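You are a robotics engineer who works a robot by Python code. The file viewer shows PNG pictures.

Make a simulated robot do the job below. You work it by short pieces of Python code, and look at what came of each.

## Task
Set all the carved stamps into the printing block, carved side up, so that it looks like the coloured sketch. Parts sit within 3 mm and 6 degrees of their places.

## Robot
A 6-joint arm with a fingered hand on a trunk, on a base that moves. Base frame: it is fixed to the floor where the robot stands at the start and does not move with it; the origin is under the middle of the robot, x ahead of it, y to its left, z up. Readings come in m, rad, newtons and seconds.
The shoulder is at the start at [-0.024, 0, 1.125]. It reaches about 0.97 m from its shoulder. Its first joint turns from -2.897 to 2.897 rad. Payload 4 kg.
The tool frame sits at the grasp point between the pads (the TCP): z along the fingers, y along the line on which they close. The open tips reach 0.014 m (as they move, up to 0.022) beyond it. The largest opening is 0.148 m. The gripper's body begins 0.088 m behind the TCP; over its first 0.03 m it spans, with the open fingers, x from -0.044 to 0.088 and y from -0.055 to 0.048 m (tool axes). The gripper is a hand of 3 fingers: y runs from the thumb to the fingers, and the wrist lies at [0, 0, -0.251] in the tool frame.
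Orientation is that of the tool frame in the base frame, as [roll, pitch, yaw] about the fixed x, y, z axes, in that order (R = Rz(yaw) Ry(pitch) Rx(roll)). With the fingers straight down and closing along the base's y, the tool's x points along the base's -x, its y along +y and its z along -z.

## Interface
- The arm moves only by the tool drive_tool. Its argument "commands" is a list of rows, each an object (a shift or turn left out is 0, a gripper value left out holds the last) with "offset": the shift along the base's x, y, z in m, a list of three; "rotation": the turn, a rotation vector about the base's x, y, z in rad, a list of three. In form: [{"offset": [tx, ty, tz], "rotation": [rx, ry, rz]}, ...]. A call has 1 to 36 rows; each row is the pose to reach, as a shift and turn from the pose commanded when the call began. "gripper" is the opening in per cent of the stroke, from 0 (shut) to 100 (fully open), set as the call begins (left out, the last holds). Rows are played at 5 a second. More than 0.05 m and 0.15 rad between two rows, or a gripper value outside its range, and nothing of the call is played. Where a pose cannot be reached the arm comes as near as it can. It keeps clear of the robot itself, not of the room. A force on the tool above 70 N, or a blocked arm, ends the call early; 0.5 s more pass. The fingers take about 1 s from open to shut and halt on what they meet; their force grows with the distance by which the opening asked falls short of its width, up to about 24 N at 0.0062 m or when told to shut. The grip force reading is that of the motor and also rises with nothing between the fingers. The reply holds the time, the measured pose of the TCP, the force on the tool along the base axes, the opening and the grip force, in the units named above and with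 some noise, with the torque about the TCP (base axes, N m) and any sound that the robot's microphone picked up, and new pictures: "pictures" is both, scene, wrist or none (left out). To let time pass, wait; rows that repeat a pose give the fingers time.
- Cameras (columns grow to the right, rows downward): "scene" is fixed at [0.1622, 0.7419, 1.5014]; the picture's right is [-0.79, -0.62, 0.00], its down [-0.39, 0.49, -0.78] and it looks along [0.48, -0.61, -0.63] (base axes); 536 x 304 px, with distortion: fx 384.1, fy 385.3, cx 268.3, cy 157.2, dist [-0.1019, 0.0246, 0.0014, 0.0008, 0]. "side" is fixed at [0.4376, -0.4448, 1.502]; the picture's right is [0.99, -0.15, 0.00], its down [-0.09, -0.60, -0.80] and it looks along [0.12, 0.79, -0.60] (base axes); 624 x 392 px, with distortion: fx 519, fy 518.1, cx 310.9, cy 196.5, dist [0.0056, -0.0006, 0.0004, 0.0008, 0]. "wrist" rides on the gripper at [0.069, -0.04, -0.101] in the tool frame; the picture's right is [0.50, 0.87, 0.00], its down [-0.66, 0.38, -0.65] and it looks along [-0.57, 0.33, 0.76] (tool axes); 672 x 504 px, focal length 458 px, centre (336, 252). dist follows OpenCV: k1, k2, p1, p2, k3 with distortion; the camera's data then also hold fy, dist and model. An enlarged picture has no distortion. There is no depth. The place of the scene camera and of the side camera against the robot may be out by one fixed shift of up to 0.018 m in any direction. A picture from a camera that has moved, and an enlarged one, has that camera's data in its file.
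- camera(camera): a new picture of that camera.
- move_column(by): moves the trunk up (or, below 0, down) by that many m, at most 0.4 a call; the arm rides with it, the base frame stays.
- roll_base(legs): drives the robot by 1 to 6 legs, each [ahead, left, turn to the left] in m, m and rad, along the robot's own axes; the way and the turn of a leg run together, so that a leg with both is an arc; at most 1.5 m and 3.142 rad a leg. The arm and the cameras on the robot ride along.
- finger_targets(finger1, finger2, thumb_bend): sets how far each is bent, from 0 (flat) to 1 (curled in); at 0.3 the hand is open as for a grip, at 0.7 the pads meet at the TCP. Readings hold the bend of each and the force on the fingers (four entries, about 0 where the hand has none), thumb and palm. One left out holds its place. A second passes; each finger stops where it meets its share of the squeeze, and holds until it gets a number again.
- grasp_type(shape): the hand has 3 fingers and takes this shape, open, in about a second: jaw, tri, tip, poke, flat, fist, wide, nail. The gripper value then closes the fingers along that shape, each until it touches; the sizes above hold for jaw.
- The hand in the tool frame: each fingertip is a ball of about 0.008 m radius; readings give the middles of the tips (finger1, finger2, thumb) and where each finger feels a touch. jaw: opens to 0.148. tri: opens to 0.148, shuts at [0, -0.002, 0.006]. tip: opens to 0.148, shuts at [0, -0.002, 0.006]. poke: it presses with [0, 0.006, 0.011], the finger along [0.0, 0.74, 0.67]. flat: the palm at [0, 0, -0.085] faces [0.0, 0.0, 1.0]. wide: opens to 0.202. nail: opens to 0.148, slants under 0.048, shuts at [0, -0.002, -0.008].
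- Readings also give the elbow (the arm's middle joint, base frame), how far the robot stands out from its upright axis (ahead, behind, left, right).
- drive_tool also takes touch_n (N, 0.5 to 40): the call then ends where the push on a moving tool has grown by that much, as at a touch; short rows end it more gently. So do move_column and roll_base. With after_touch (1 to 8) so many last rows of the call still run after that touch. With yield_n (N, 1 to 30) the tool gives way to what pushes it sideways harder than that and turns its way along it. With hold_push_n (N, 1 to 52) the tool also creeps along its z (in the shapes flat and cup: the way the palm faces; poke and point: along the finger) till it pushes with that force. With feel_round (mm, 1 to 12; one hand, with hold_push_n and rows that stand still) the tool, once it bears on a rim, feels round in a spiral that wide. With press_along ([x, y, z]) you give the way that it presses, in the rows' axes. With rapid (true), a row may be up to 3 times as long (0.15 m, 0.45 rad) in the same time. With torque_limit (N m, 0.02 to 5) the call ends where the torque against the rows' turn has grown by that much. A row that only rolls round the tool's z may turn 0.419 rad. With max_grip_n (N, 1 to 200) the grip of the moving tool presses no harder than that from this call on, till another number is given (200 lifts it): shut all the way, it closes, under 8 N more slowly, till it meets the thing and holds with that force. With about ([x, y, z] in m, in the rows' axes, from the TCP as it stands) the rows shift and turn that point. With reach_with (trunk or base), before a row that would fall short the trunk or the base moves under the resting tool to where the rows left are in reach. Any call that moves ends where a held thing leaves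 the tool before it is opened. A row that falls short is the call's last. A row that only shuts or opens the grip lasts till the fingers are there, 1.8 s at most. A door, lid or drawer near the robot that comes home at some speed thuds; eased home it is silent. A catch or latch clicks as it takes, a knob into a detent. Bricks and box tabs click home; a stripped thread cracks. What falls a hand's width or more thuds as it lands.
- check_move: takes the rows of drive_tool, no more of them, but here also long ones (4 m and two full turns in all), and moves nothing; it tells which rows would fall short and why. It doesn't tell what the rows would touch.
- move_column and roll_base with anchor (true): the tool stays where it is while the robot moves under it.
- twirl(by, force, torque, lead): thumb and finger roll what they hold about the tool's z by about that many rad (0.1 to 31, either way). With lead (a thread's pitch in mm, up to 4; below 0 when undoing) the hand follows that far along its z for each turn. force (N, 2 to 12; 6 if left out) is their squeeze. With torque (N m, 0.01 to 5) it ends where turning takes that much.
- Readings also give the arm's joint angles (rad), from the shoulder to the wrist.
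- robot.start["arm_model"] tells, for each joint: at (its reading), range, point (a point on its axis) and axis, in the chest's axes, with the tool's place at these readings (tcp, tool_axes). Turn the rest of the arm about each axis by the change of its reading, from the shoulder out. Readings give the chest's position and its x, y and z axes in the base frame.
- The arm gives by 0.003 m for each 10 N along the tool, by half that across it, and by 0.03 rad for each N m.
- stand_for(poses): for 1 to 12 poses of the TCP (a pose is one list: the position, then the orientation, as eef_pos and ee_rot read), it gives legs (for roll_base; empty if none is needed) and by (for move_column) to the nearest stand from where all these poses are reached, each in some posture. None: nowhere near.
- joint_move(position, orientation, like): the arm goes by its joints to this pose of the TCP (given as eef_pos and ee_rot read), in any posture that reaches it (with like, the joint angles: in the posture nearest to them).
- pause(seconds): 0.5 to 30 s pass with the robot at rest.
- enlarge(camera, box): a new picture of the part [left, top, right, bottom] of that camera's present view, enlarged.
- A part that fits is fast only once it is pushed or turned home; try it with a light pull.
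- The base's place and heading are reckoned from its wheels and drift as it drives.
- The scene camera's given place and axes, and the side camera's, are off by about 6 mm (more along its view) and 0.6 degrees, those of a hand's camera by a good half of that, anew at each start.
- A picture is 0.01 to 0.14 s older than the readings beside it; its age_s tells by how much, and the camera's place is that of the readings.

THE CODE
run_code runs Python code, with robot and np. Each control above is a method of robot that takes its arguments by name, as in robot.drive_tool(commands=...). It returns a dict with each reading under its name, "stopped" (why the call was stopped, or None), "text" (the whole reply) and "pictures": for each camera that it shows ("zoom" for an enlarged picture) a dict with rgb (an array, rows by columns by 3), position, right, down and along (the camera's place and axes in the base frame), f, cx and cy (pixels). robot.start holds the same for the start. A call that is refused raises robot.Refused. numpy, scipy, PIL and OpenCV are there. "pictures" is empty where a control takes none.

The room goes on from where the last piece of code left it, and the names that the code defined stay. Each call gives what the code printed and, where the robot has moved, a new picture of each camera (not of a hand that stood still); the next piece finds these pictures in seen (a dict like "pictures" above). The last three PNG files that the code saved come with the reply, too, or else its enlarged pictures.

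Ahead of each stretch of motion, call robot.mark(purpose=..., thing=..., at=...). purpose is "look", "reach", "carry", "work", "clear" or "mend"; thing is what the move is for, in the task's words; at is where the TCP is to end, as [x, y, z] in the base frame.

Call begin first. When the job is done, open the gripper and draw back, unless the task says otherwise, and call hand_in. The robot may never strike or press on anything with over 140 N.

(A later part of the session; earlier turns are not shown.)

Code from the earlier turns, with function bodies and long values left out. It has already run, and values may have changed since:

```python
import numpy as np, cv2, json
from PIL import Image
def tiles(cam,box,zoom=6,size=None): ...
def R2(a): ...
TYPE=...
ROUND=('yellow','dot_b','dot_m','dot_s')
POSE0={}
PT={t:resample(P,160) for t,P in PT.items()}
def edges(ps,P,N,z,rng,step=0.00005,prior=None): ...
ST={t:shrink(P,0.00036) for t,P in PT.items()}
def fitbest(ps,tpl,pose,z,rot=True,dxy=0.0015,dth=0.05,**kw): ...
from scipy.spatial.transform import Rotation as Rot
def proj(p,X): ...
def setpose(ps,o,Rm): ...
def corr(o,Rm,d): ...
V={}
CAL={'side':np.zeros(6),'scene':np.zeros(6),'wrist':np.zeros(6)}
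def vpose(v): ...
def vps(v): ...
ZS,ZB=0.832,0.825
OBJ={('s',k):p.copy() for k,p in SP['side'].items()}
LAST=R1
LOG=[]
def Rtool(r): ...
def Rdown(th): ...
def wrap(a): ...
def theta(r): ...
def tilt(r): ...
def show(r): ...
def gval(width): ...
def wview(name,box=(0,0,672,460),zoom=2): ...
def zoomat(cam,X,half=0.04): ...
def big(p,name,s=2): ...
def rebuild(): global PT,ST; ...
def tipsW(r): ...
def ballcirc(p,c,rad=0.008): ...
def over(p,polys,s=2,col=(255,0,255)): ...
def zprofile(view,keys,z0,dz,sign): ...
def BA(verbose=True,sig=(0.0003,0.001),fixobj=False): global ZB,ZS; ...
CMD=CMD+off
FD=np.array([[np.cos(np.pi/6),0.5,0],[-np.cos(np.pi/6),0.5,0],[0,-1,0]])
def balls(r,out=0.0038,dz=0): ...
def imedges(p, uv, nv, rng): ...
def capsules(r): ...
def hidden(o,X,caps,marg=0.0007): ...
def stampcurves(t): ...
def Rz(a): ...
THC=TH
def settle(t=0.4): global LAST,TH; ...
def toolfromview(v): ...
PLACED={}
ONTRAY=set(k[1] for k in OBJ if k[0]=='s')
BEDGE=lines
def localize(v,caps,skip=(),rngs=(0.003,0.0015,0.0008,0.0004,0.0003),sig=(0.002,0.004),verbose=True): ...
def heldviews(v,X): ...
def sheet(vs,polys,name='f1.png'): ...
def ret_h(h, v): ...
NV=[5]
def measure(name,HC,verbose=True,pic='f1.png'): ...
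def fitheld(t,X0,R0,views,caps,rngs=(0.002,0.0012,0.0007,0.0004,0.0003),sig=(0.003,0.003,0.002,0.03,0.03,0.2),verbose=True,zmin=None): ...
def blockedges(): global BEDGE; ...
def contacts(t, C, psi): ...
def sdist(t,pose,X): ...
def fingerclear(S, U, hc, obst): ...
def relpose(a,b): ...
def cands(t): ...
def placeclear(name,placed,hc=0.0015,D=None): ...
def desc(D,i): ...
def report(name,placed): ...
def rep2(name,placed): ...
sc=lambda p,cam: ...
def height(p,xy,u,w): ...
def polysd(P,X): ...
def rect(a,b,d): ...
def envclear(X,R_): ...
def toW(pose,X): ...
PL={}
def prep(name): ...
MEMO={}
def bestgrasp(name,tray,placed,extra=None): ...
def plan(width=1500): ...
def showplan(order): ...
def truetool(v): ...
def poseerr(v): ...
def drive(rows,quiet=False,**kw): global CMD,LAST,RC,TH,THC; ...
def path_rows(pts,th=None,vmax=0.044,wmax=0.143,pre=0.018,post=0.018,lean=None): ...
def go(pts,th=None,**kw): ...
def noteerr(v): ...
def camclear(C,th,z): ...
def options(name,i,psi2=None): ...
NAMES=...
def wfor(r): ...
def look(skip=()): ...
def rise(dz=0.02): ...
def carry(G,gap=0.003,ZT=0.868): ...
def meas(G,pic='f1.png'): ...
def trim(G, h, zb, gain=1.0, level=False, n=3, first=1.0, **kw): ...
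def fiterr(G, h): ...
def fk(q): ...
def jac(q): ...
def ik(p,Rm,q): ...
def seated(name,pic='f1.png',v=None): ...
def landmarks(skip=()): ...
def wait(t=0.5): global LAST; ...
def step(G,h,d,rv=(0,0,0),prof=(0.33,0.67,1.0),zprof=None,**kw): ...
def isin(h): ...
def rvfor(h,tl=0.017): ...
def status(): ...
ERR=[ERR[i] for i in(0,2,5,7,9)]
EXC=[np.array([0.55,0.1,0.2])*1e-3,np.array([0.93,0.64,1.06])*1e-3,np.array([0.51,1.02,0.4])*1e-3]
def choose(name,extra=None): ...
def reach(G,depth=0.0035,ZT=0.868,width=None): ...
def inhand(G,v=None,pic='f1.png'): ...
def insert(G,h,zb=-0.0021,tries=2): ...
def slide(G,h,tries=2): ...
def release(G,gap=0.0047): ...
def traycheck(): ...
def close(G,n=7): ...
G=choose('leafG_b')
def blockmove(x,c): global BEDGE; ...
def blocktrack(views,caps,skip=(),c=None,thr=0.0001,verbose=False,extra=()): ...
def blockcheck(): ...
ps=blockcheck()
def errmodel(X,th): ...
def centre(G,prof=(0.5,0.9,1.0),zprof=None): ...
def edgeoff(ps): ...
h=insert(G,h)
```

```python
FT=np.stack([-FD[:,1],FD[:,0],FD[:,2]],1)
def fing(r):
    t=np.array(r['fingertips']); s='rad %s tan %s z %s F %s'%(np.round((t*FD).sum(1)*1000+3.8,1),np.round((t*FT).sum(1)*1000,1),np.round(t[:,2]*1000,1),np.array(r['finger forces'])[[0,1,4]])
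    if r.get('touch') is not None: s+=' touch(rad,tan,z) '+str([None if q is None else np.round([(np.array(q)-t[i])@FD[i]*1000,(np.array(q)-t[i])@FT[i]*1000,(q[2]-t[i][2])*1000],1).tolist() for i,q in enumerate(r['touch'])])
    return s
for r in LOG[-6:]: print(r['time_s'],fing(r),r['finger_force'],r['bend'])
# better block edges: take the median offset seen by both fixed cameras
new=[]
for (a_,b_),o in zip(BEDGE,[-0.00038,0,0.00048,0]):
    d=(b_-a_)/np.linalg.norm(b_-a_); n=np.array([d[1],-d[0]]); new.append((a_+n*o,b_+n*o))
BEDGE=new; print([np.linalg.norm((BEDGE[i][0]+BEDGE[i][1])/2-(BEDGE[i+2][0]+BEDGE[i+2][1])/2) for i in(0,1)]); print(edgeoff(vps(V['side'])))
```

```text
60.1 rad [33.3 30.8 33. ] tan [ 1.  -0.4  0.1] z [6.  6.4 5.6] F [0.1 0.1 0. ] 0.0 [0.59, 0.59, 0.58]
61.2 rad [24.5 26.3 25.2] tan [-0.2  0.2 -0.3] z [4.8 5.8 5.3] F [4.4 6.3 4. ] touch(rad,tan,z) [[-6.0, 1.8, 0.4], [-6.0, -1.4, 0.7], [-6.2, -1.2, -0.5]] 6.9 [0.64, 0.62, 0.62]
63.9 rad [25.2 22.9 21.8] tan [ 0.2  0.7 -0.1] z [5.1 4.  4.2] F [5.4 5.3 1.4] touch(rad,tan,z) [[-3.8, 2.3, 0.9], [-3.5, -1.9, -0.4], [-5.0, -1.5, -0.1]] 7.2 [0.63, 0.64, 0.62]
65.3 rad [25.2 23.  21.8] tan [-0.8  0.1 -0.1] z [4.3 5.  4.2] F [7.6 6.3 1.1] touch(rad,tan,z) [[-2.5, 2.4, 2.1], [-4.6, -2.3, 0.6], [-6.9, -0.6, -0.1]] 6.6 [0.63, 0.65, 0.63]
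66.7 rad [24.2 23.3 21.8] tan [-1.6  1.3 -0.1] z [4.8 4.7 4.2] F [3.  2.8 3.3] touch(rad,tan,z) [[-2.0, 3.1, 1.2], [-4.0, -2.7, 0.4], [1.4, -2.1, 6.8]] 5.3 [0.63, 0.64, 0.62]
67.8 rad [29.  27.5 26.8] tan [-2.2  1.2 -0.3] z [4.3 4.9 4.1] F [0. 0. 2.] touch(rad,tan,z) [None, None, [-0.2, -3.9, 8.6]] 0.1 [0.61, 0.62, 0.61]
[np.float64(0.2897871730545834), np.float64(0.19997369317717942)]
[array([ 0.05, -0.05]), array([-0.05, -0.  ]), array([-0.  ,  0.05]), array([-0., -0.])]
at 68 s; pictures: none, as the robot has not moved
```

```python
def balance(D):
    Nn=np.stack([np.cos(D['n']),np.sin(D['n'])],-1); P=D['S']-D['S'].mean(1,keepdims=True)
    Gm=np.concatenate([Nn,((P[...,0]*Nn[...,1]-P[...,1]*Nn[...,0])/0.015)[...,None]],-1)   # (m,3 fingers,3)
    M=Gm@Gm.transpose(0,2,1)+1e-9*np.eye(3); N=np.linalg.solve(M,np.ones((len(M),3,1)))[...,0]; N=N/N.max(1,keepdims=True)
    D['N']=N; D['resid']=np.linalg.norm((N[...,None]*Gm).sum(1),axis=1)
for k in ONTRAY: balance(PL[k])
def symgrasp(name,cx,psi=60,cy=0):
    D=PL[name]; i=np.argmin(np.linalg.norm(D['c']-[cx,cy],axis=1)*1000+abs(np.degrees(D['psi'])-psi)); e=np.full(len(D['base']),1e3); e[i]=0
    print('  shares',np.round(D['N'][i],2),'residual %.3f'%D['resid'][i]); G=choose(name,extra=e); j=G['j']; G['N']=D['N'][i][[(j+2)%3,(j+1)%3,j]]; G['beta']=D['beta'][i][[(j+2)%3,(j+1)%3,j]]; return G
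def bendfor(r): return 0.7-(np.asarray(r)-0.0038-0.008)/0.185
def fingers(r):
    global LAST
    b=bendfor(r); LAST=robot.finger_targets(finger1=float(b[0]),finger2=float(b[1]),thumb_bend=float(b[2])); LOG.append(LAST)
    print('  t %.1f fingers asked'%LAST['time_s'],np.round(np.asarray(r)*1000,1),fing(LAST),'F',LAST['contact_force'],LAST['stopped'] or ''); return LAST
def hover(G,depth=0.0033,ZT=0.866,width=None,grip=4,up=0.0175):
    tgt=np.r_[G['C1'],ZS-depth+0.006]; e,a=errmodel(tgt,G['t1']); G['tgt']=tgt; c=tgt-e+[0,0,up]
    robot.mark(purpose='reach',thing=NAMES[G['name']],at=tgt.tolist())
    go([[*CMD[:2],max(ZT,CMD[2])],[*c[:2],ZT],c],th=G['t1']-a[2],gripper=gval(width or wfor(G['r'].mean()+G['gap'])),max_grip_n=grip,pre=0.003,post=0.005)
    v=look(); noteerr(v); o,Rt=truetool(v); G['off']=o-tgt; print('  off from grasp pose mm',np.round(G['off']*1000,2),v['inl']); return v
def down(G): return centre(G,prof=(0.6,1,1,1),zprof=(0.2,0.55,0.87,1.0))
G=symgrasp('leafB_b',-0.002)
rise(); v=hover(G); fingers(G['r']+G['gap']); Image.fromarray(v['ps'][0]['rgb'][:8,:8]).save('f1.png')
```

```text
shares [1.   0.55 1.  ] residual 0.000
leafB_b 1.90 c [-2.  0.] psi 60 r [24.  32.4 24. ] normals [  74. -180.  -74.] beta [14.  0. 14.] pick 3.5 place 20.0
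  j 1 t1 -2.54 t2 -2.15 camclear 0.101 cost 1.94 r [24.  24.  32.4]
  j 2 t1 -0.44 t2 -0.06 camclear 0.210 cost 3.22 r [32.4 24.  24. ]
t 71.1 pos [0.7395 0.2066 0.8406] th -2.5396 tilt [ 0.0003 -0.0005] F [0.1, 0.1, 0.1] w 0.0415 ff 0.1 [0.0, 0.0, 0.0, 0.0, 0.0, 0.1] stop None
  hand err mm [-0.2   0.02  0.63] mrad [-3.3  2.5 -2.8]
  off from grasp pose mm [-1.92  0.4  16.76] (991, 1091)
  t 72.0 fingers asked [28.9 28.9 37.3] rad [29.5 31.4 38.3] tan [ 0.1 -0.6  0. ] z [5.7 6.5 5.6] F [0.  0.1 0.1] F [0.6, 0.2, 0.4]
at 72 s; pictures: scene, wrist, side, f1.png
```

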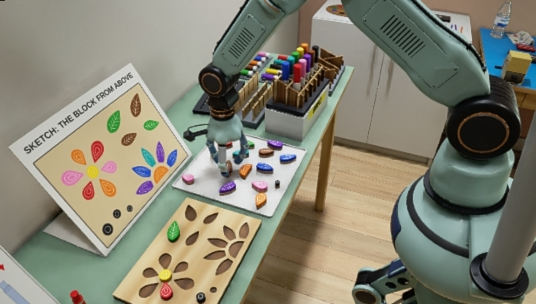

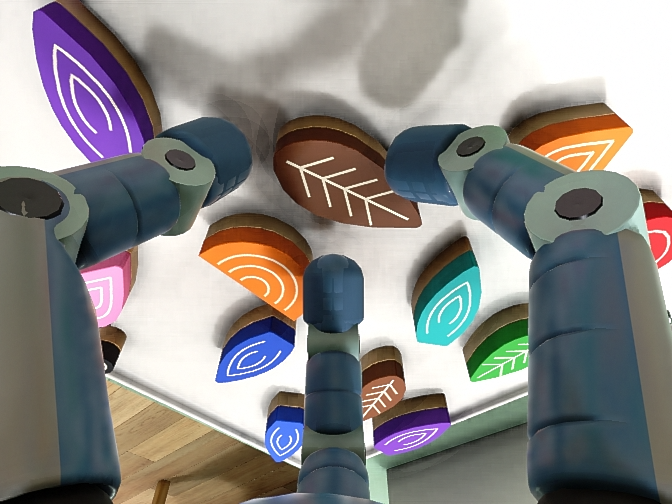

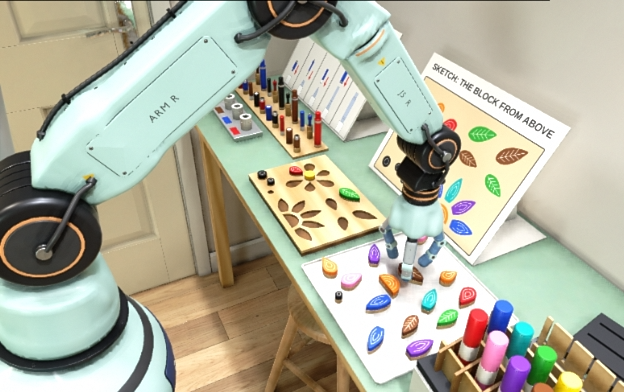

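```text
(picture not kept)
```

```python
def squeeze(G,N=3.0,lag=0.0008):
    G['rc']=G['r']+0.0023-N*G['N']*(0.00038+np.cos(G['beta'])*0.0011)-lag; fingers(G['rc']); return inhand(G)
v=down(G); print(fing(LAST))
assert np.linalg.norm(G['off'][:2])<0.002 and abs(G['off'][2])<0.002
h=squeeze(G)
```

```text
t 73.2 pos [0.7407 0.2046 0.8256] th -2.5396 tilt [ 0.0009 -0.0013] F [-0.1, 0.8, 0.2] w 0.0371 ff 0.0 [0.0, 0.0, 0.1, 0.0, 0.1, 0.1] stop None
  off from grasp pose mm [ 0.53 -0.97  0.44] (751, 806)
rad [29.5 31.4 38.3] tan [ 0.1 -0.6  0. ] z [5.7 6.5 5.6] F [0.  0.  0.1]
  t 74.5 fingers asked [21.1 21.1 31.4] rad [24.9 26.9 31.6] tan [-0.7  0.  -0.2] z [6.5 6.9 6.2] F [0.8 0.7 0.2] touch(rad,tan,z) [[-7.4, 2.8, 0.8], [-5.9, -1.6, 0.6], None] F [1.0, 0.4, -0.5] 
  in hand: moved mm [ 0.79 -2.66  0.26] yaw -1.46 tilt [-0.43  0.01] tool [-0.71  3.52  2.85] ['213/244', '139/154', '102/121']
at 74 s; pictures: scene, wrist, side, f1.png
```

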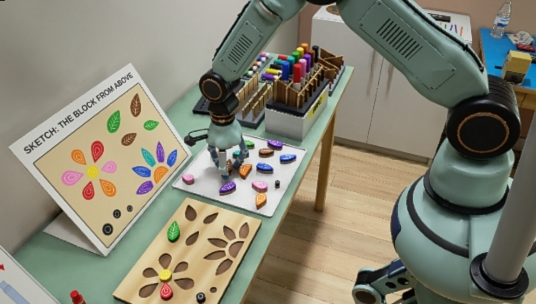

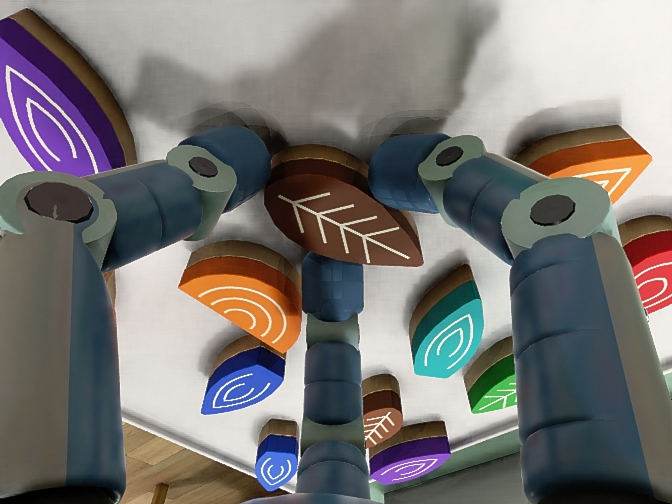

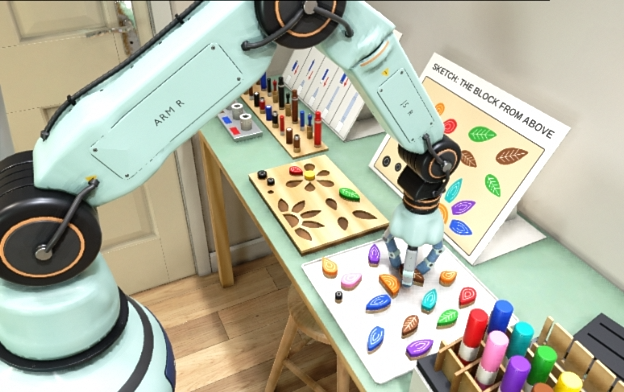

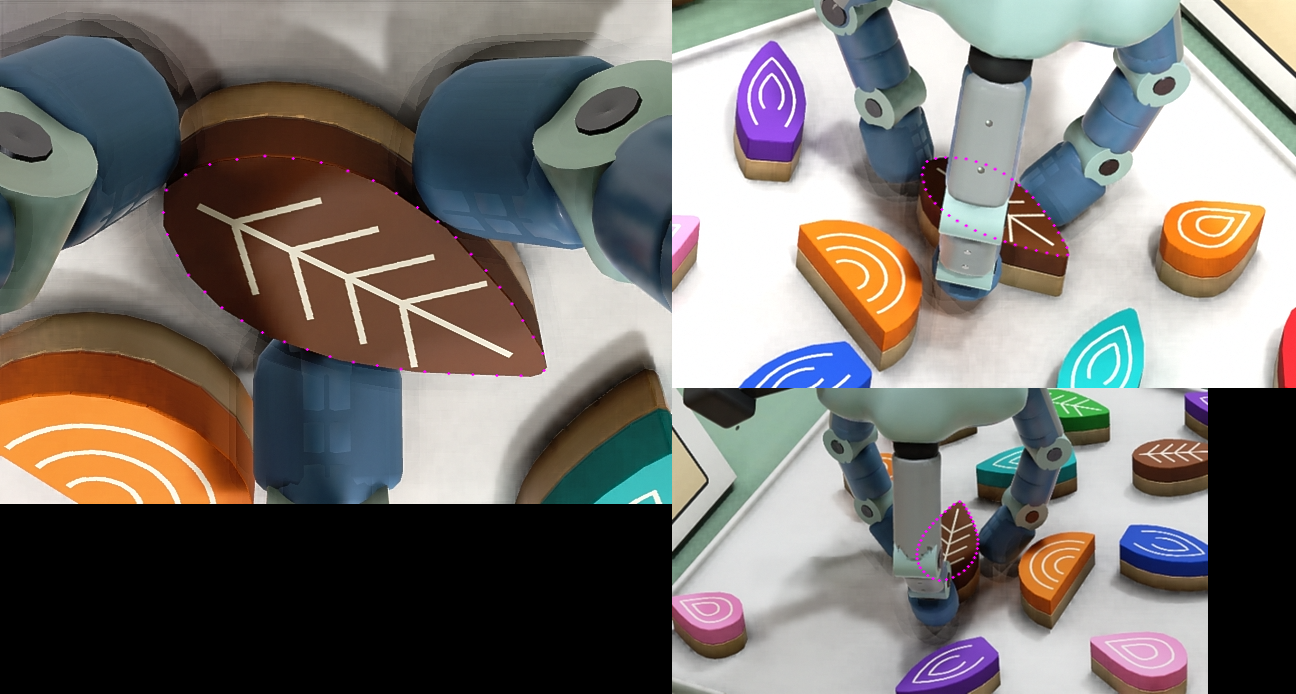

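```python
print(LAST['bend'],LAST['finger_force'])
G['rc']=np.array([0.0195,0.0195,0.0295]); fingers(G['rc']); print(LAST['bend'],LAST['finger_force']); h=inhand(G)
```

```text
[0.63, 0.61, 0.6] 0.8
  t 75.4 fingers asked [19.5 19.5 29.5] rad [23.4 26.9 31.2] tan [-0.3  0.   0.3] z [7.  6.9 6.1] F [2.1 1.8 1.5] touch(rad,tan,z) [[-5.1, 1.9, 0.3], [-6.2, -1.9, 0.1], [-7.0, 0.1, 0.1]] F [0.6, -0.3, 1.4] 
[0.63, 0.61, 0.6] 2.6
  in hand: moved mm [ 1.   -2.89  0.26] yaw -1.39 tilt [ 0.72 -0.23] tool [-0.69  3.84  2.96] ['192/222', '142/158', '112/129']
at 75 s; pictures: scene, wrist, side, f1.png
```

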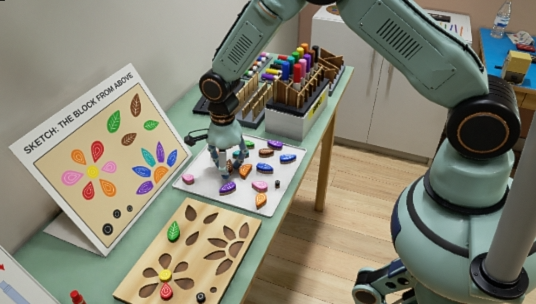

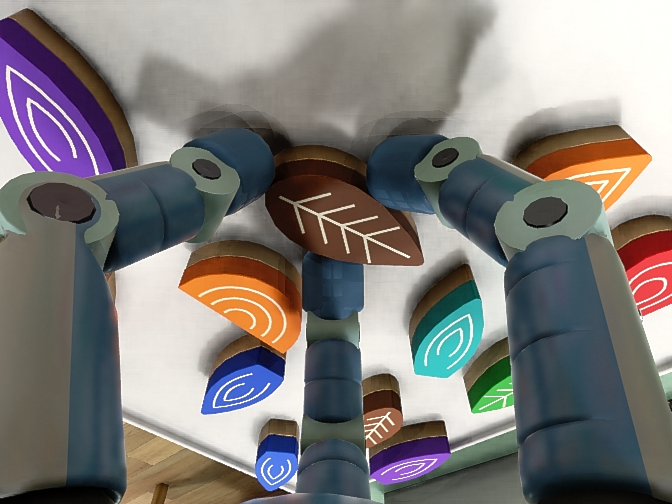

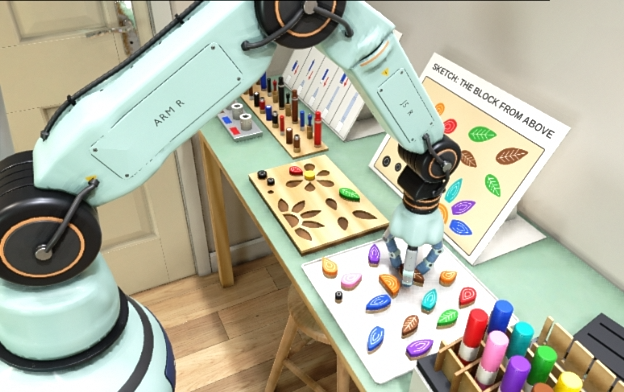

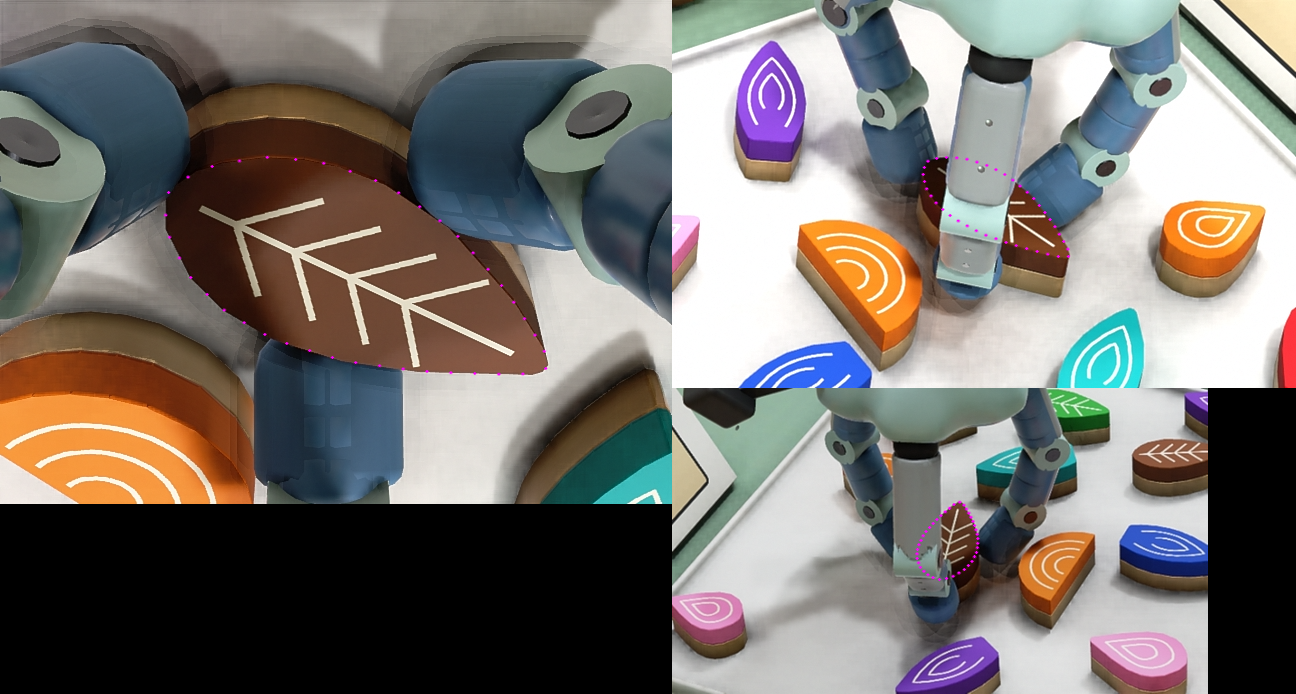

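```python
h=carry(G); print(fing(LAST),LAST['finger_force'])
```

```text
t 77.7 pos [0.6932 0.3797 0.8392] th -2.1336 tilt [-0.0013 -0.0051] F [0.0, -0.4, -0.9] w 0.026 ff 2.4 [1.9, 1.8, 0.0, 0.1, 1.5, 0.0] stop None
  tips [23.4 26.9 31.2] z [7.  6.9 6.1]
  OFF mm [-1.46 -1.06  1.68] dyaw -0.66 tilt [ 1.58 -0.39] zrange [0.9 2.3] slip [ 0.25 -0.33 -0.19] ['187/220', '159/183', '19/41'] (516, 539) tool-cmd [-0.36 -1.62  0.32]
  hand err mm [-0.36 -1.62  0.32] mrad [-5.9  3.6 -3.2]
rad [23.4 26.9 31.2] tan [-0.3  0.   0.3] z [7.  6.9 6.1] F [1.9 1.8 1.5] touch(rad,tan,z) [[-5.6, 3.0, 0.5], [-6.5, -1.4, 0.4], [-8.0, -0.8, 0.4]] 2.4
at 78 s; pictures: scene, wrist, side, f1.png
```

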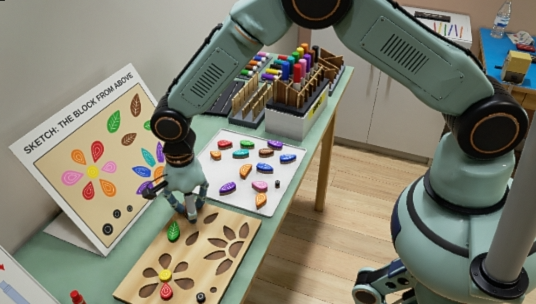

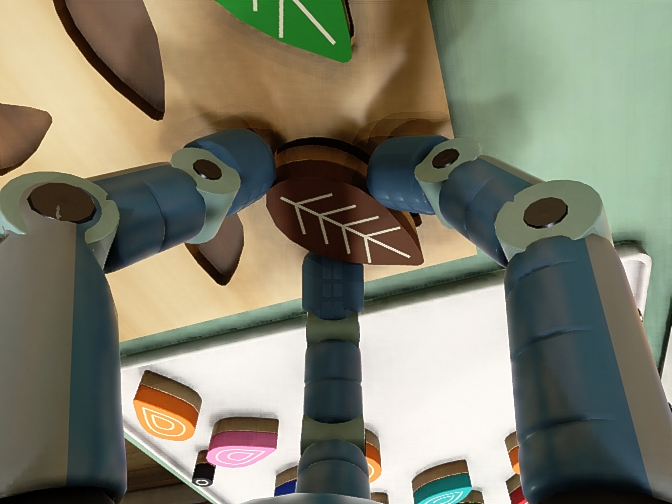

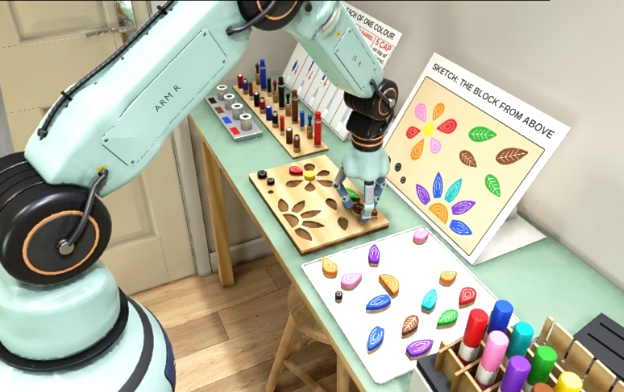

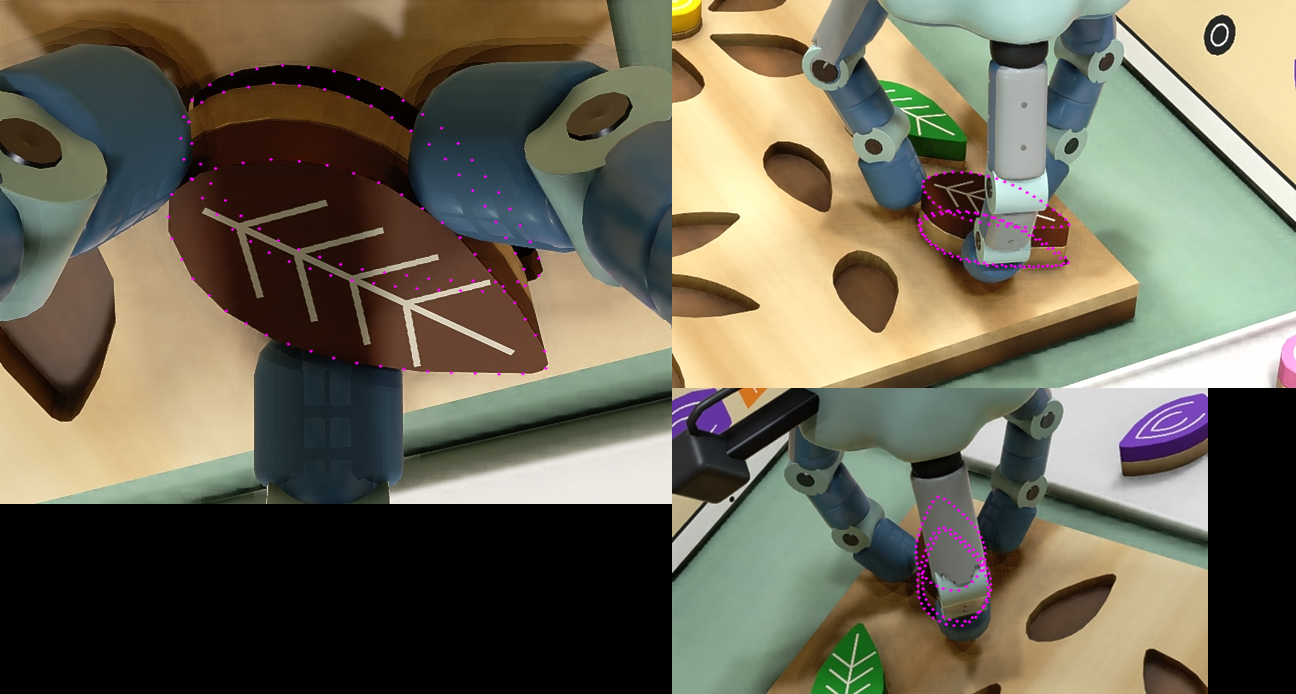

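```python
def rvfor(h,tl=0.055):
    rv=np.array([0,0,-h['dyaw']]) if abs(h['dyaw'])>0.002 else np.zeros(3); t=np.cross(h['R'][:,2],[0,0,1.0])
    return rv+(t*0.6 if np.linalg.norm(t)>tl else 0)
def radii(r=None): return (np.array((r or LAST)['fingertips'])*FD).sum(1)+0.0038
def letgo(G,gap=(0.004,0.004,0.004)):
    robot.mark(purpose='clear',thing=NAMES[G['name']],at=(CMD+[0,0,0.02]).tolist())
    fingers(radii()+gap); return seated(G['name'])
print(np.round(np.array(EXC)*1000,2))
h=insert(G,h); print(fing(LAST))
if isin(h): hs=letgo(G)
```

```text
[[ 0.55  0.1   0.2 ]
 [ 0.93  0.64  1.06]
 [ 0.51  1.02  0.4 ]
 [-0.42  0.19  0.4 ]
 [-0.45 -0.56  0.4 ]]
t 78.8 pos [0.6957 0.3819 0.8359] th -2.1146 tilt [-0.0026 -0.0054] F [-0.6, 0.1, 0.1] w 0.026 ff 2.8 [1.6, 2.2, 0.0, 0.0, 1.6, 0.0] stop None
  OFF mm [ 0.28  0.24 -1.95] dyaw -0.16 tilt [2.15 0.29] zrange [-2.8 -1.2] slip [-0.19 -0.31 -0.14] ['169/185', '111/135', '27/32'] (472, 492) tool-cmd [ 0.47 -0.64  0.84]
  asked [ 1.23  0.78 -4.  ] got [ 2.06  1.76 -3.49] fit 0.37
IN
rad [23.4 26.9 31.2] tan [-0.3  0.   0.3] z [7.  6.9 6.1] F [1.6 2.2 1.6] touch(rad,tan,z) [[-5.4, 2.1, -0.4], [-6.5, -2.0, 0.8], [-6.8, -0.9, -0.4]]
  t 80.1 fingers asked [27.4 30.9 35.2] rad [28.4 31.6 35.6] tan [0.7 0.  0.5] z [6.7 7.  5.8] F [0.1 0.1 0. ] F [1.1, -0.6, -0.8] 
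leafB_b SEATED top offset mm [ 0.3   0.43 -0.03] dyaw 0.10 tilt [0.17 0.36] ['191/216', '113/138', '25/29']
at 80 s; pictures: scene, wrist, side, f1.png
```

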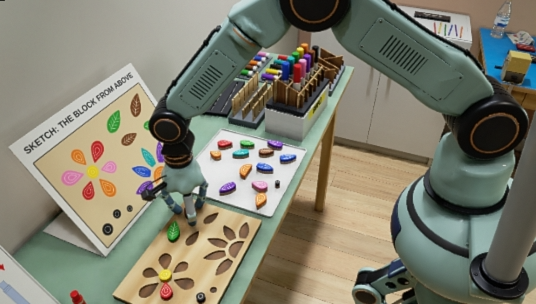

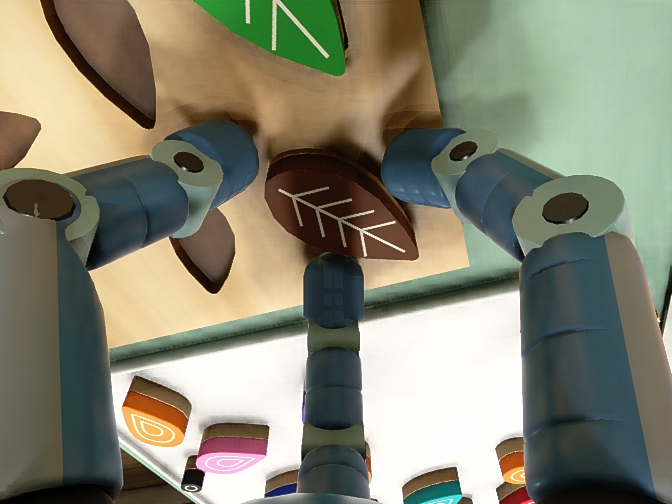

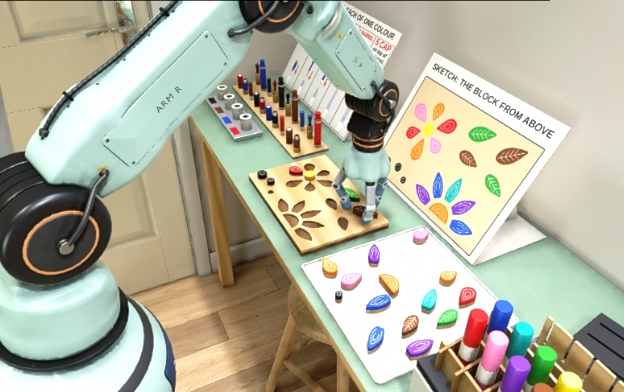

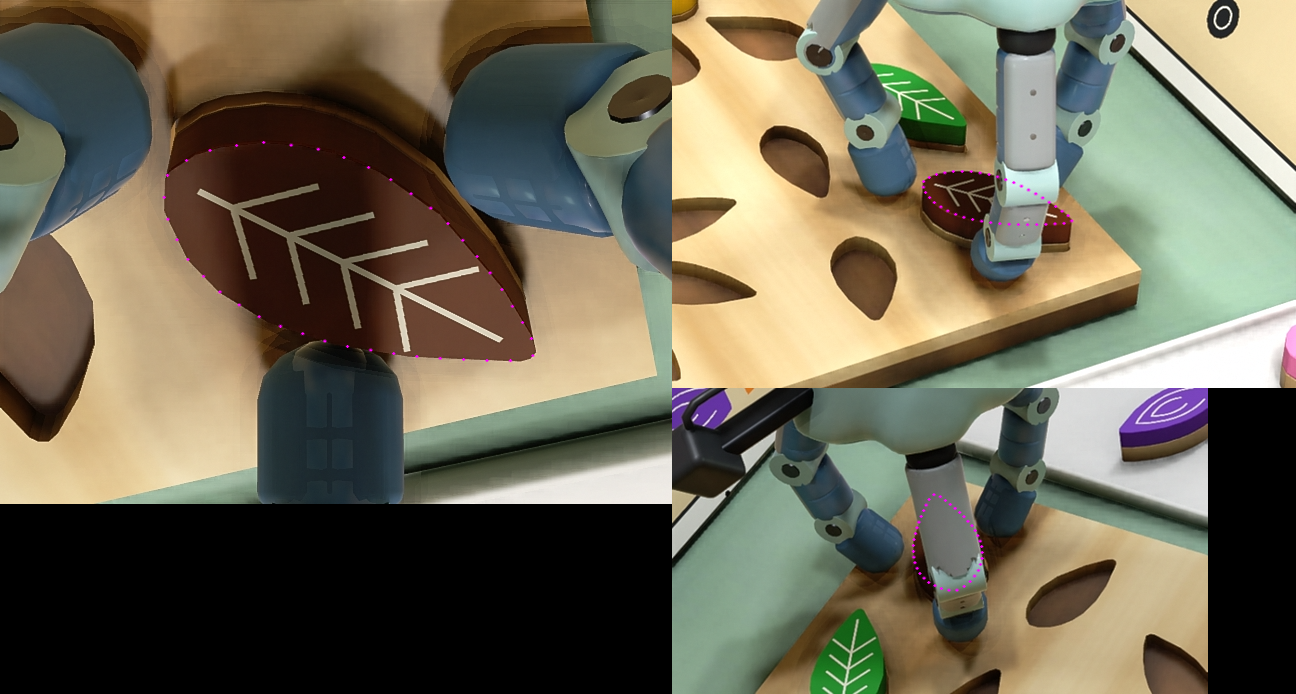

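```python
for k in ONTRAY:
    D=PL[k]
    if 'base0' not in D: D['base0']=D['base'].copy()
    D['base']=D['base0']+D['resid']*6+np.maximum(0.45-D['N'].min(1),0)*4
MEMO.clear(); status()
def close(G,n=4):
    r=drive([{'offset':[0,0,0]}],gripper=0,max_grip_n=n); print('  ',fing(r))
    ff=np.array(r['finger forces'])[[0,1,4]]; h=inhand(G); assert ff.min()>0.7,ff
    assert h['frac']>0.45 and G['HT']['X'][2]<0.0048
    return h
def okpose(G):
    assert np.linalg.norm(G['off'][:2])<0.0022 and -0.0022<G['off'][2]<0.0013 and abs(LAST['contact_force'][2])<3,'check pose'
G=choose('petP_s'); rise(); v=hover(G,depth=0.0036); v=down(G); okpose(G); h=close(G)
h=carry(G); print(fing(LAST))
```

```text
dot_s    now 0.00 free 0.00 pick 4.4 place 4.9 rim 13 c [0. 0.] psi 12 r [16. 16. 16.] normals [  12.  132. -108.] beta [0. 0. 0.]
half     now 0.74 free 0.74 pick 9.9 place 20.0 rim 94 c [4. 0.] psi 60 r [24.1 23.7 24.1] normals [  39. -180.  -39.] beta [21.  0. 21.]
leafB_s  now 4.86 free 0.99 pick -0.1 place 1.0 rim 43 c [-5.5 -2. ] psi 72 r [23.1 23.  22. ] normals [  84. -155.  -72.] beta [12. 13. 24.]
leafG_s  now 2.56 free 0.99 pick 2.6 place 10.5 rim 27 c [ 3. -2.] psi 87 r [21.7 27.6 21.4] normals [  82. -127.  -62.] beta [ 5. 26. 29.]
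petO_b   now 4.90 free 2.43 pick 3.0 place 7.9 rim 14 c [ -3. -14.] psi 93 r [36.9 12.6 13.3] normals [  95. -113.  -66.] beta [ 2. 34. 39.]
petO_s   now 0.96 free 0.21 pick 1.5 place 11.2 rim 40 c [-2.5 -1. ] psi 66 r [22.2 22.  20.8] normals [  66. -167.  -64.] beta [ 0.  7. 10.]
petP_b   now 2.44 free 2.44 pick 11.3 place 3.9 rim 29 c [-10.   0.] psi 48 r [27.3 18.4 24. ] normals [ 66. 165. -86.] beta [18.  3. 14.]
petP_s   now 0.21 free 0.21 pick 20.0 place 13.1 rim 11 c [-3.  0.] psi 60 r [21.6 21.8 21.6] normals [  66. -179.  -66.] beta [6. 1. 6.]
petR_b   now 0.19 free 0.19 pick 14.5 place 9.1 rim 19 c [-4.  0.] psi 60 r [23.6 24.5 23.6] normals [  68. -180.  -68.] beta [8. 0. 8.]
ray1     now 1.32 free 1.32 pick 7.7 place 20.0 rim 24 c [-6.5  0. ] psi 60 r [22.9 23.6 22.9] normals [  81. -180.  -81.] beta [21.  0. 21.]
ray2     now 2.22 free 1.32 pick 14.3 place 20.0 rim 58 c [-2.  4.] psi 30 r [23.8 24.2 24.5] normals [ 66. 115. -89.] beta [36. 35.  1.]
ray3     now 2.07 free 1.32 pick 3.0 place 20.0 rim 71 c [-1. -4.] psi 63 r [25.4 29.  18. ] normals [  75. -177.  -76.] beta [12.  0. 19.]
ray4     now 2.24 free 1.78 pick 2.9 place 20.0 rim 3 c [12.  0.] psi 60 r [17.3 42.1 17.3] normals [  64. -180.  -64.] beta [4. 0. 4.]
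ray5     now 1.32 free 1.32 pick 20.0 place 20.0 rim 17 c [-6.5  0. ] psi 60 r [22.9 23.6 22.9] normals [  81. -180.  -81.] beta [21.  0. 21.]
petP_s 0.21 c [-3.  0.] psi 60 r [21.6 21.8 21.6] normals [  66. -179.  -66.] beta [6. 1. 6.] pick 20.0 place 13.1
  j 1 t1 -1.25 t2 -0.14 camclear 0.123 cost 2.14 r [21.6 21.6 21.8]
  j 2 t1 0.85 t2 1.95 camclear 0.121 cost 4.76 r [21.8 21.6 21.6]
t 83.3 pos [0.7906 0.2957 0.8389] th -1.2486 tilt [-0.0021  0.0014] F [0.1, 0.3, -0.8] w 0.0334 ff 0.1 [0.0, 0.0, 0.0, 0.0, 0.0, 0.1] stop None
  WEAK view (149, 206) [ 0.5 -0.6  0.5  0.7 -0.8  0.1]
  hand err mm [ 0.83 -1.92 -0.32] mrad [ 0.7  0.4 -0.4]
  off from grasp pose mm [-0.69 -1.43 15.84] (149, 206)
t 84.5 pos [0.7901 0.299  0.8248] th -1.2496 tilt [-0.0015 -0.0005] F [-0.2, -0.2, 0.3] w 0.0334 ff 0.1 [0.0, 0.1, 0.0, 0.0, 0.0, 0.0] stop None
  off from grasp pose mm [0.33 2.23 0.86] (175, 197)
Traceback (most recent call last):
  File "code65", line 14, in <module>
    G=choose('petP_s'); rise(); v=hover(G,depth=0.0036); v=down(G); okpose(G); h=close(G)
                                                                    ~~~~~~^^^
  File "code65", line 13, in okpose
    assert np.linalg.norm(G['off'][:2])<0.0022 and -0.0022<G['off'][2]<0.0013 and abs(LAST['contact_force'][2])<3,'check pose'
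           ^^^^^^^^^^^^^^^^^^^^^^^^^^^^^^^^^^^^^^^^^^^^^^^^^^^^^^^^^^^^^^^^^^^^^^^^^^^^^^^^^^^^^^^^^^^^^^^^^^^^^^
AssertionError: check pose
at 85 s; pictures: scene, wrist, side, 563_zoom.png, 564_zoom.png, 565_zoom.png
```

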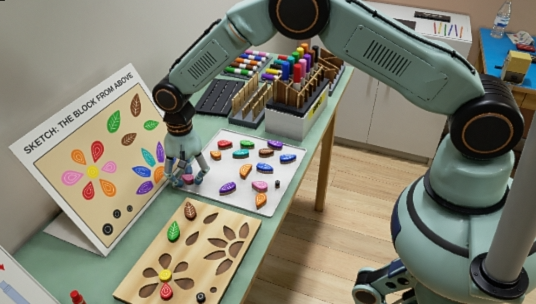

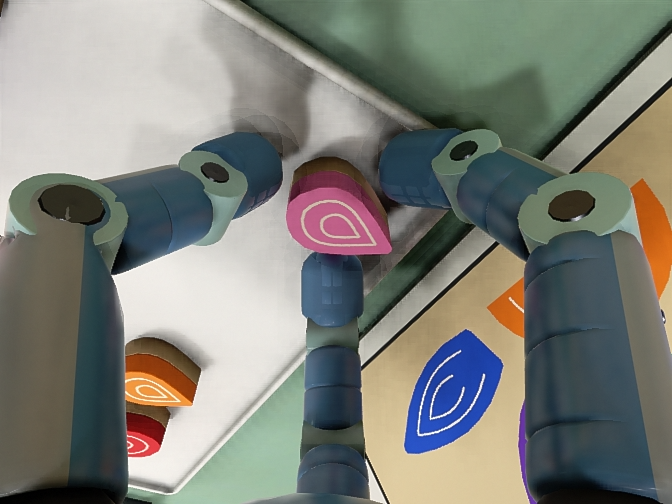

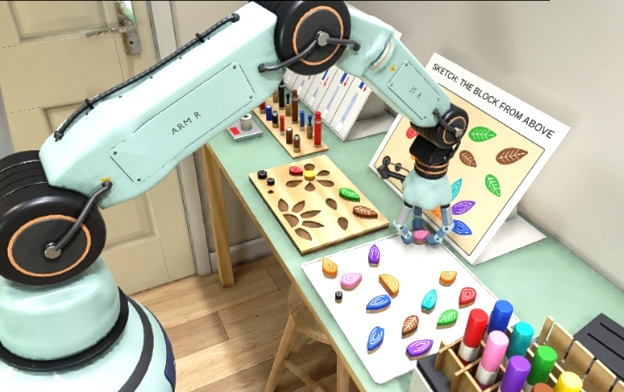

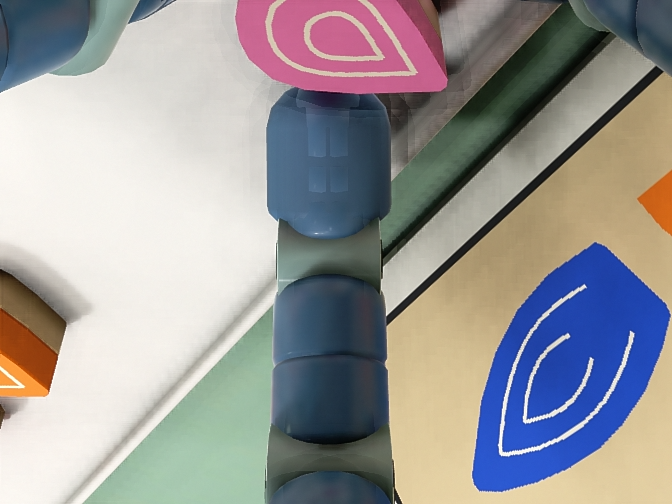

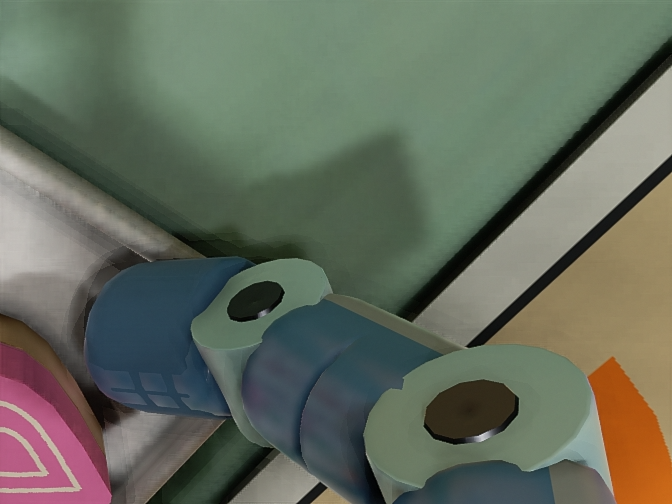

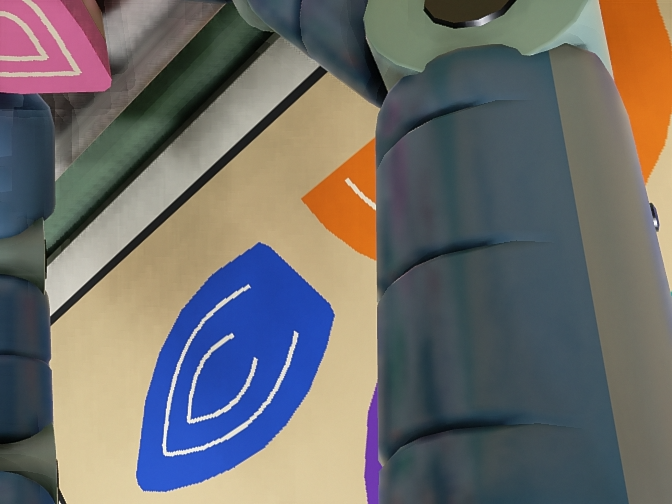

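```python
PREV={}
def look(skip=()):
    NV[0]+=1; v=wview('w%d'%NV[0]); ok=True
    try: localize(v,capsules(LAST),skip=skip,verbose=False)
    except Exception as e: v['inl']=(0,0); v['d']=np.zeros(6)
    if v['inl'][0]<300 and PREV.get('cmd') is not None and np.allclose(PREV['cmd'],CMD) and PREV['n']>v['inl'][0]:
        o0,R0=corr(v['o'],v['R'],CAL['wrist']); o,Rm=PREV['pose']; v['d']=np.r_[(o-o0)@R0,Rot.from_matrix(R0.T@Rm).as_rotvec()]
    else:
        PREV.update(cmd=CMD.copy(),pose=vpose(v),n=v['inl'][0])
        if v['inl'][0]<0.5*v['inl'][1] or v['inl'][0]<120: print('  WEAK view',v['inl'],np.round(v['d']*1000,1))
    for n in [n for n in V if n[0]=='w' and int(n[1:])<NV[0]-3 and int(n[1:])>5]: V[n]['ps']=[]
    return v
PREV.update(cmd=CMD.copy(),pose=vpose(v),n=v['inl'][0])
h=close(G); h=carry(G); print(fing(LAST))
```

```text
t 85.6 pos [0.7902 0.299  0.8248] th -1.2496 tilt [-0.0021  0.0014] F [0.4, 0.3, -0.3] w 0.0207 ff 4.5 [3.3, 3.1, 0.1, 0.1, 3.1, 0.1] stop None
   rad [22.3 22.1 21.9] tan [-1.   0.5  0.8] z [5.7 6.5 5.9] F [3.3 3.1 3.1] touch(rad,tan,z) [[-6.3, 2.3, -0.2], [-5.8, -0.6, -0.7], [-6.4, -0.9, 0.4]]
  in hand: moved mm [0.37 2.52 0.19] yaw 1.04 tilt [0.   0.16] tool [0.26 3.14 3.06] ['194/213', '142/198', '137/235']
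t 88.6 pos [0.6025 0.4907 0.8414] th -0.1596 tilt [-0.0012  0.0049] F [0.0, 0.2, -0.2] w 0.0223 ff 3.8 [3.4, 3.2, 0.0, 0.0, 3.3, 0.0] stop None
  tips [21.9 21.3 21.9] z [5.2 4.6 5.9]
  OFF mm [0.53 1.01 3.76] dyaw -0.64 tilt [-0.27 -0.36] zrange [3.6 3.9] slip [0.12 0.03 0.5 ] ['189/214', '19/29', '56/84'] (635, 710) tool-cmd [ 1.72 -0.    1.56]
  hand err mm [ 1.72 -0.    1.56] mrad [ 4.1 -1.6  0.8]
rad [21.9 21.3 21.9] tan [-0.6 -0.2  0.8] z [5.2 4.6 5.9] F [3.4 3.2 3.3] touch(rad,tan,z) [[-5.3, 2.7, -0.4], [-5.0, -0.3, 0.3], [-5.7, -1.3, -0.1]]
at 89 s; pictures: scene, wrist, side, f1.png
```

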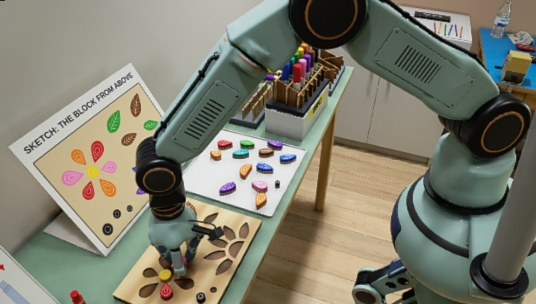

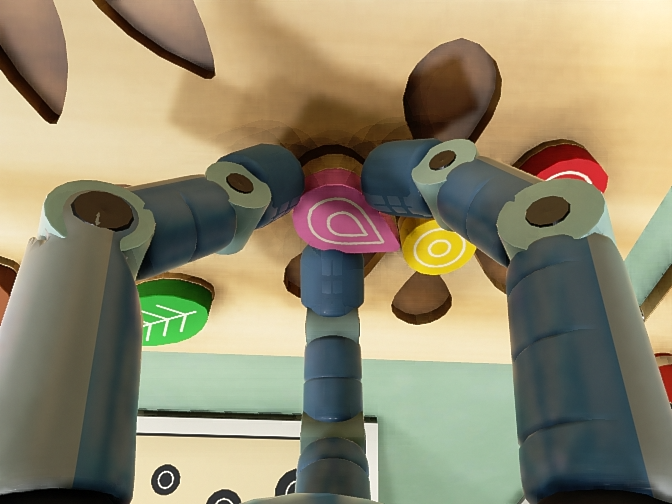

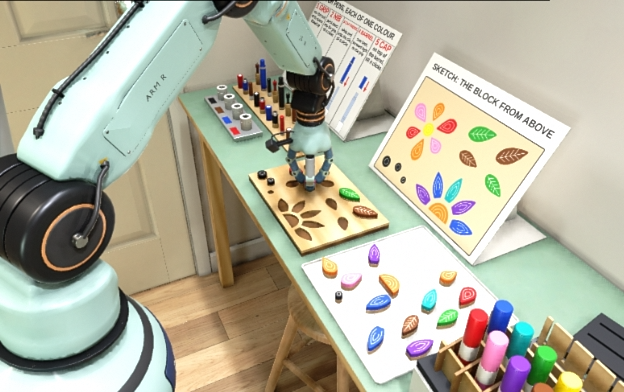

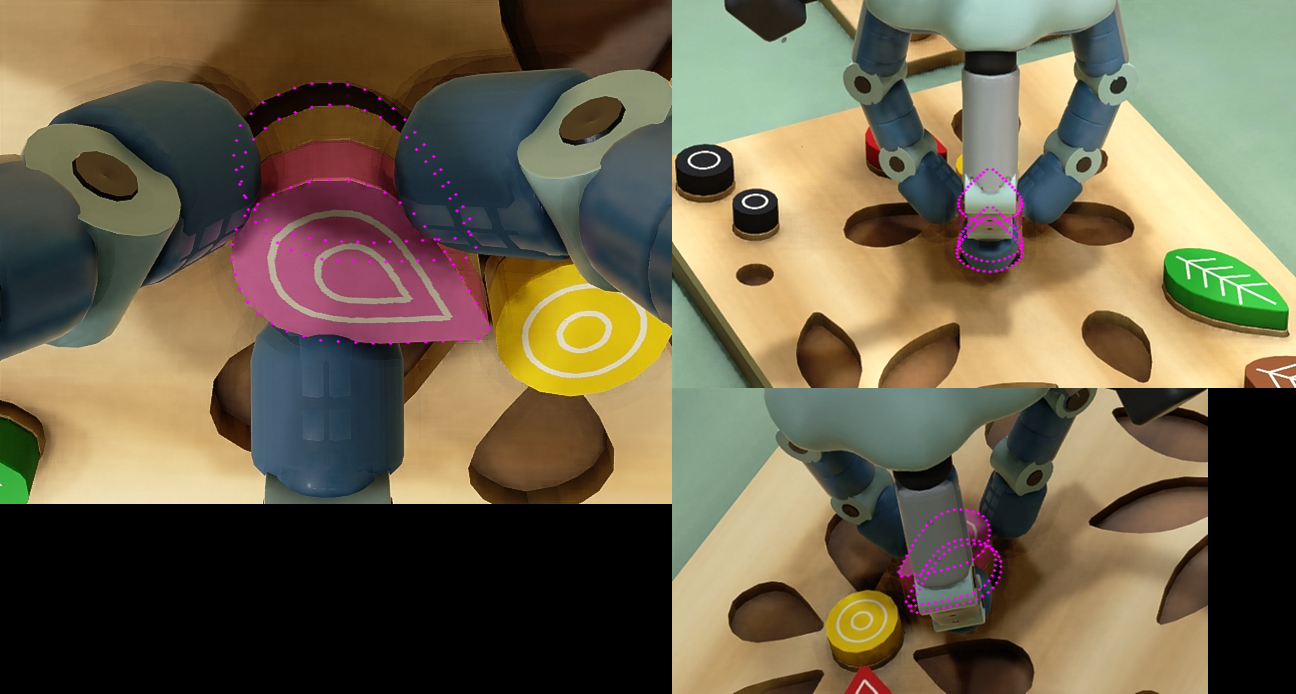

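```python
EM=np.array([0.00105,-0.00045,0.0014])
def insert(G,h,zb=-0.0019,tries=2):
    ex=-0.55*(h['tool']-CMD-EM); d=np.r_[-h['off'][:2],zb-h['off'][2]]-ex
    h=step(G,h,d,rvfor(h),prof=(0.5,0.9,1,1,1),zprof=(0.25,0.5,0.68,0.84,1)); print('  ',fing(LAST))
    return slide(G,h,tries)
def centre(G,prof=(0.5,0.9,1.0),zprof=None,k=0.5):
    e=G['off']+G['tgt']-CMD; d=-G['off']+k*(e-(errmodel(CMD,THC)[0]+EM)/2)
    drive([{'offset':(d*[f,f,g]).tolist()} for f,g in zip(prof,zprof or prof)]); v=look(); o,Rt=truetool(v); G['off']=o-G['tgt']; print('  off from grasp pose mm',np.round(G['off']*1000,2),'err',np.round((o-CMD)*1000,2),v['inl']); return v
h=insert(G,h)
if isin(h): hs=release(G,gap=0.004)
```

```text
t 89.8 pos [0.6016 0.4899 0.8355] th -0.1516 tilt [-0.0014  0.0039] F [-0.4, -1.9, 1.0] w 0.0229 ff 3.7 [3.5, 3.5, 0.0, 0.1, 4.0, 0.1] stop None
  OFF mm [ 0.01  0.68 -1.29] dyaw -0.96 tilt [-0.36 -1.99] zrange [-1.8 -0.6] slip [-0.01 -0.72  0.54] ['157/178', '15/20', '47/68'] (601, 665) tool-cmd [1.34 0.65 1.53]
  asked [-0.13 -0.76 -5.58] got [-0.51 -0.11 -5.6 ] fit 0.70
   rad [21.9 21.3 21.9] tan [-0.6 -0.2  0.8] z [5.2 4.6 5.9] F [3.5 3.5 4. ] touch(rad,tan,z) [[-6.7, 0.6, 0.1], [-4.8, -0.2, 0.4], [-6.2, -1.3, -0.6]]
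IN
t 90.6 pos [0.6012 0.4897 0.8352] th -0.1496 tilt [-0.0014  0.0039] F [0.6, 0.1, -0.3] w 0.0293 ff 0.0 [0.0, 0.0, 0.0, 0.0, 0.1, 0.0] stop None
petP_s NOT SEATED top offset mm [-0.38 -1.21  2.33] dyaw -0.96 tilt [-2.16 -7.11] ['213/230', '14/24', '53/69']
at 91 s; pictures: scene, wrist, side, f1.png
```

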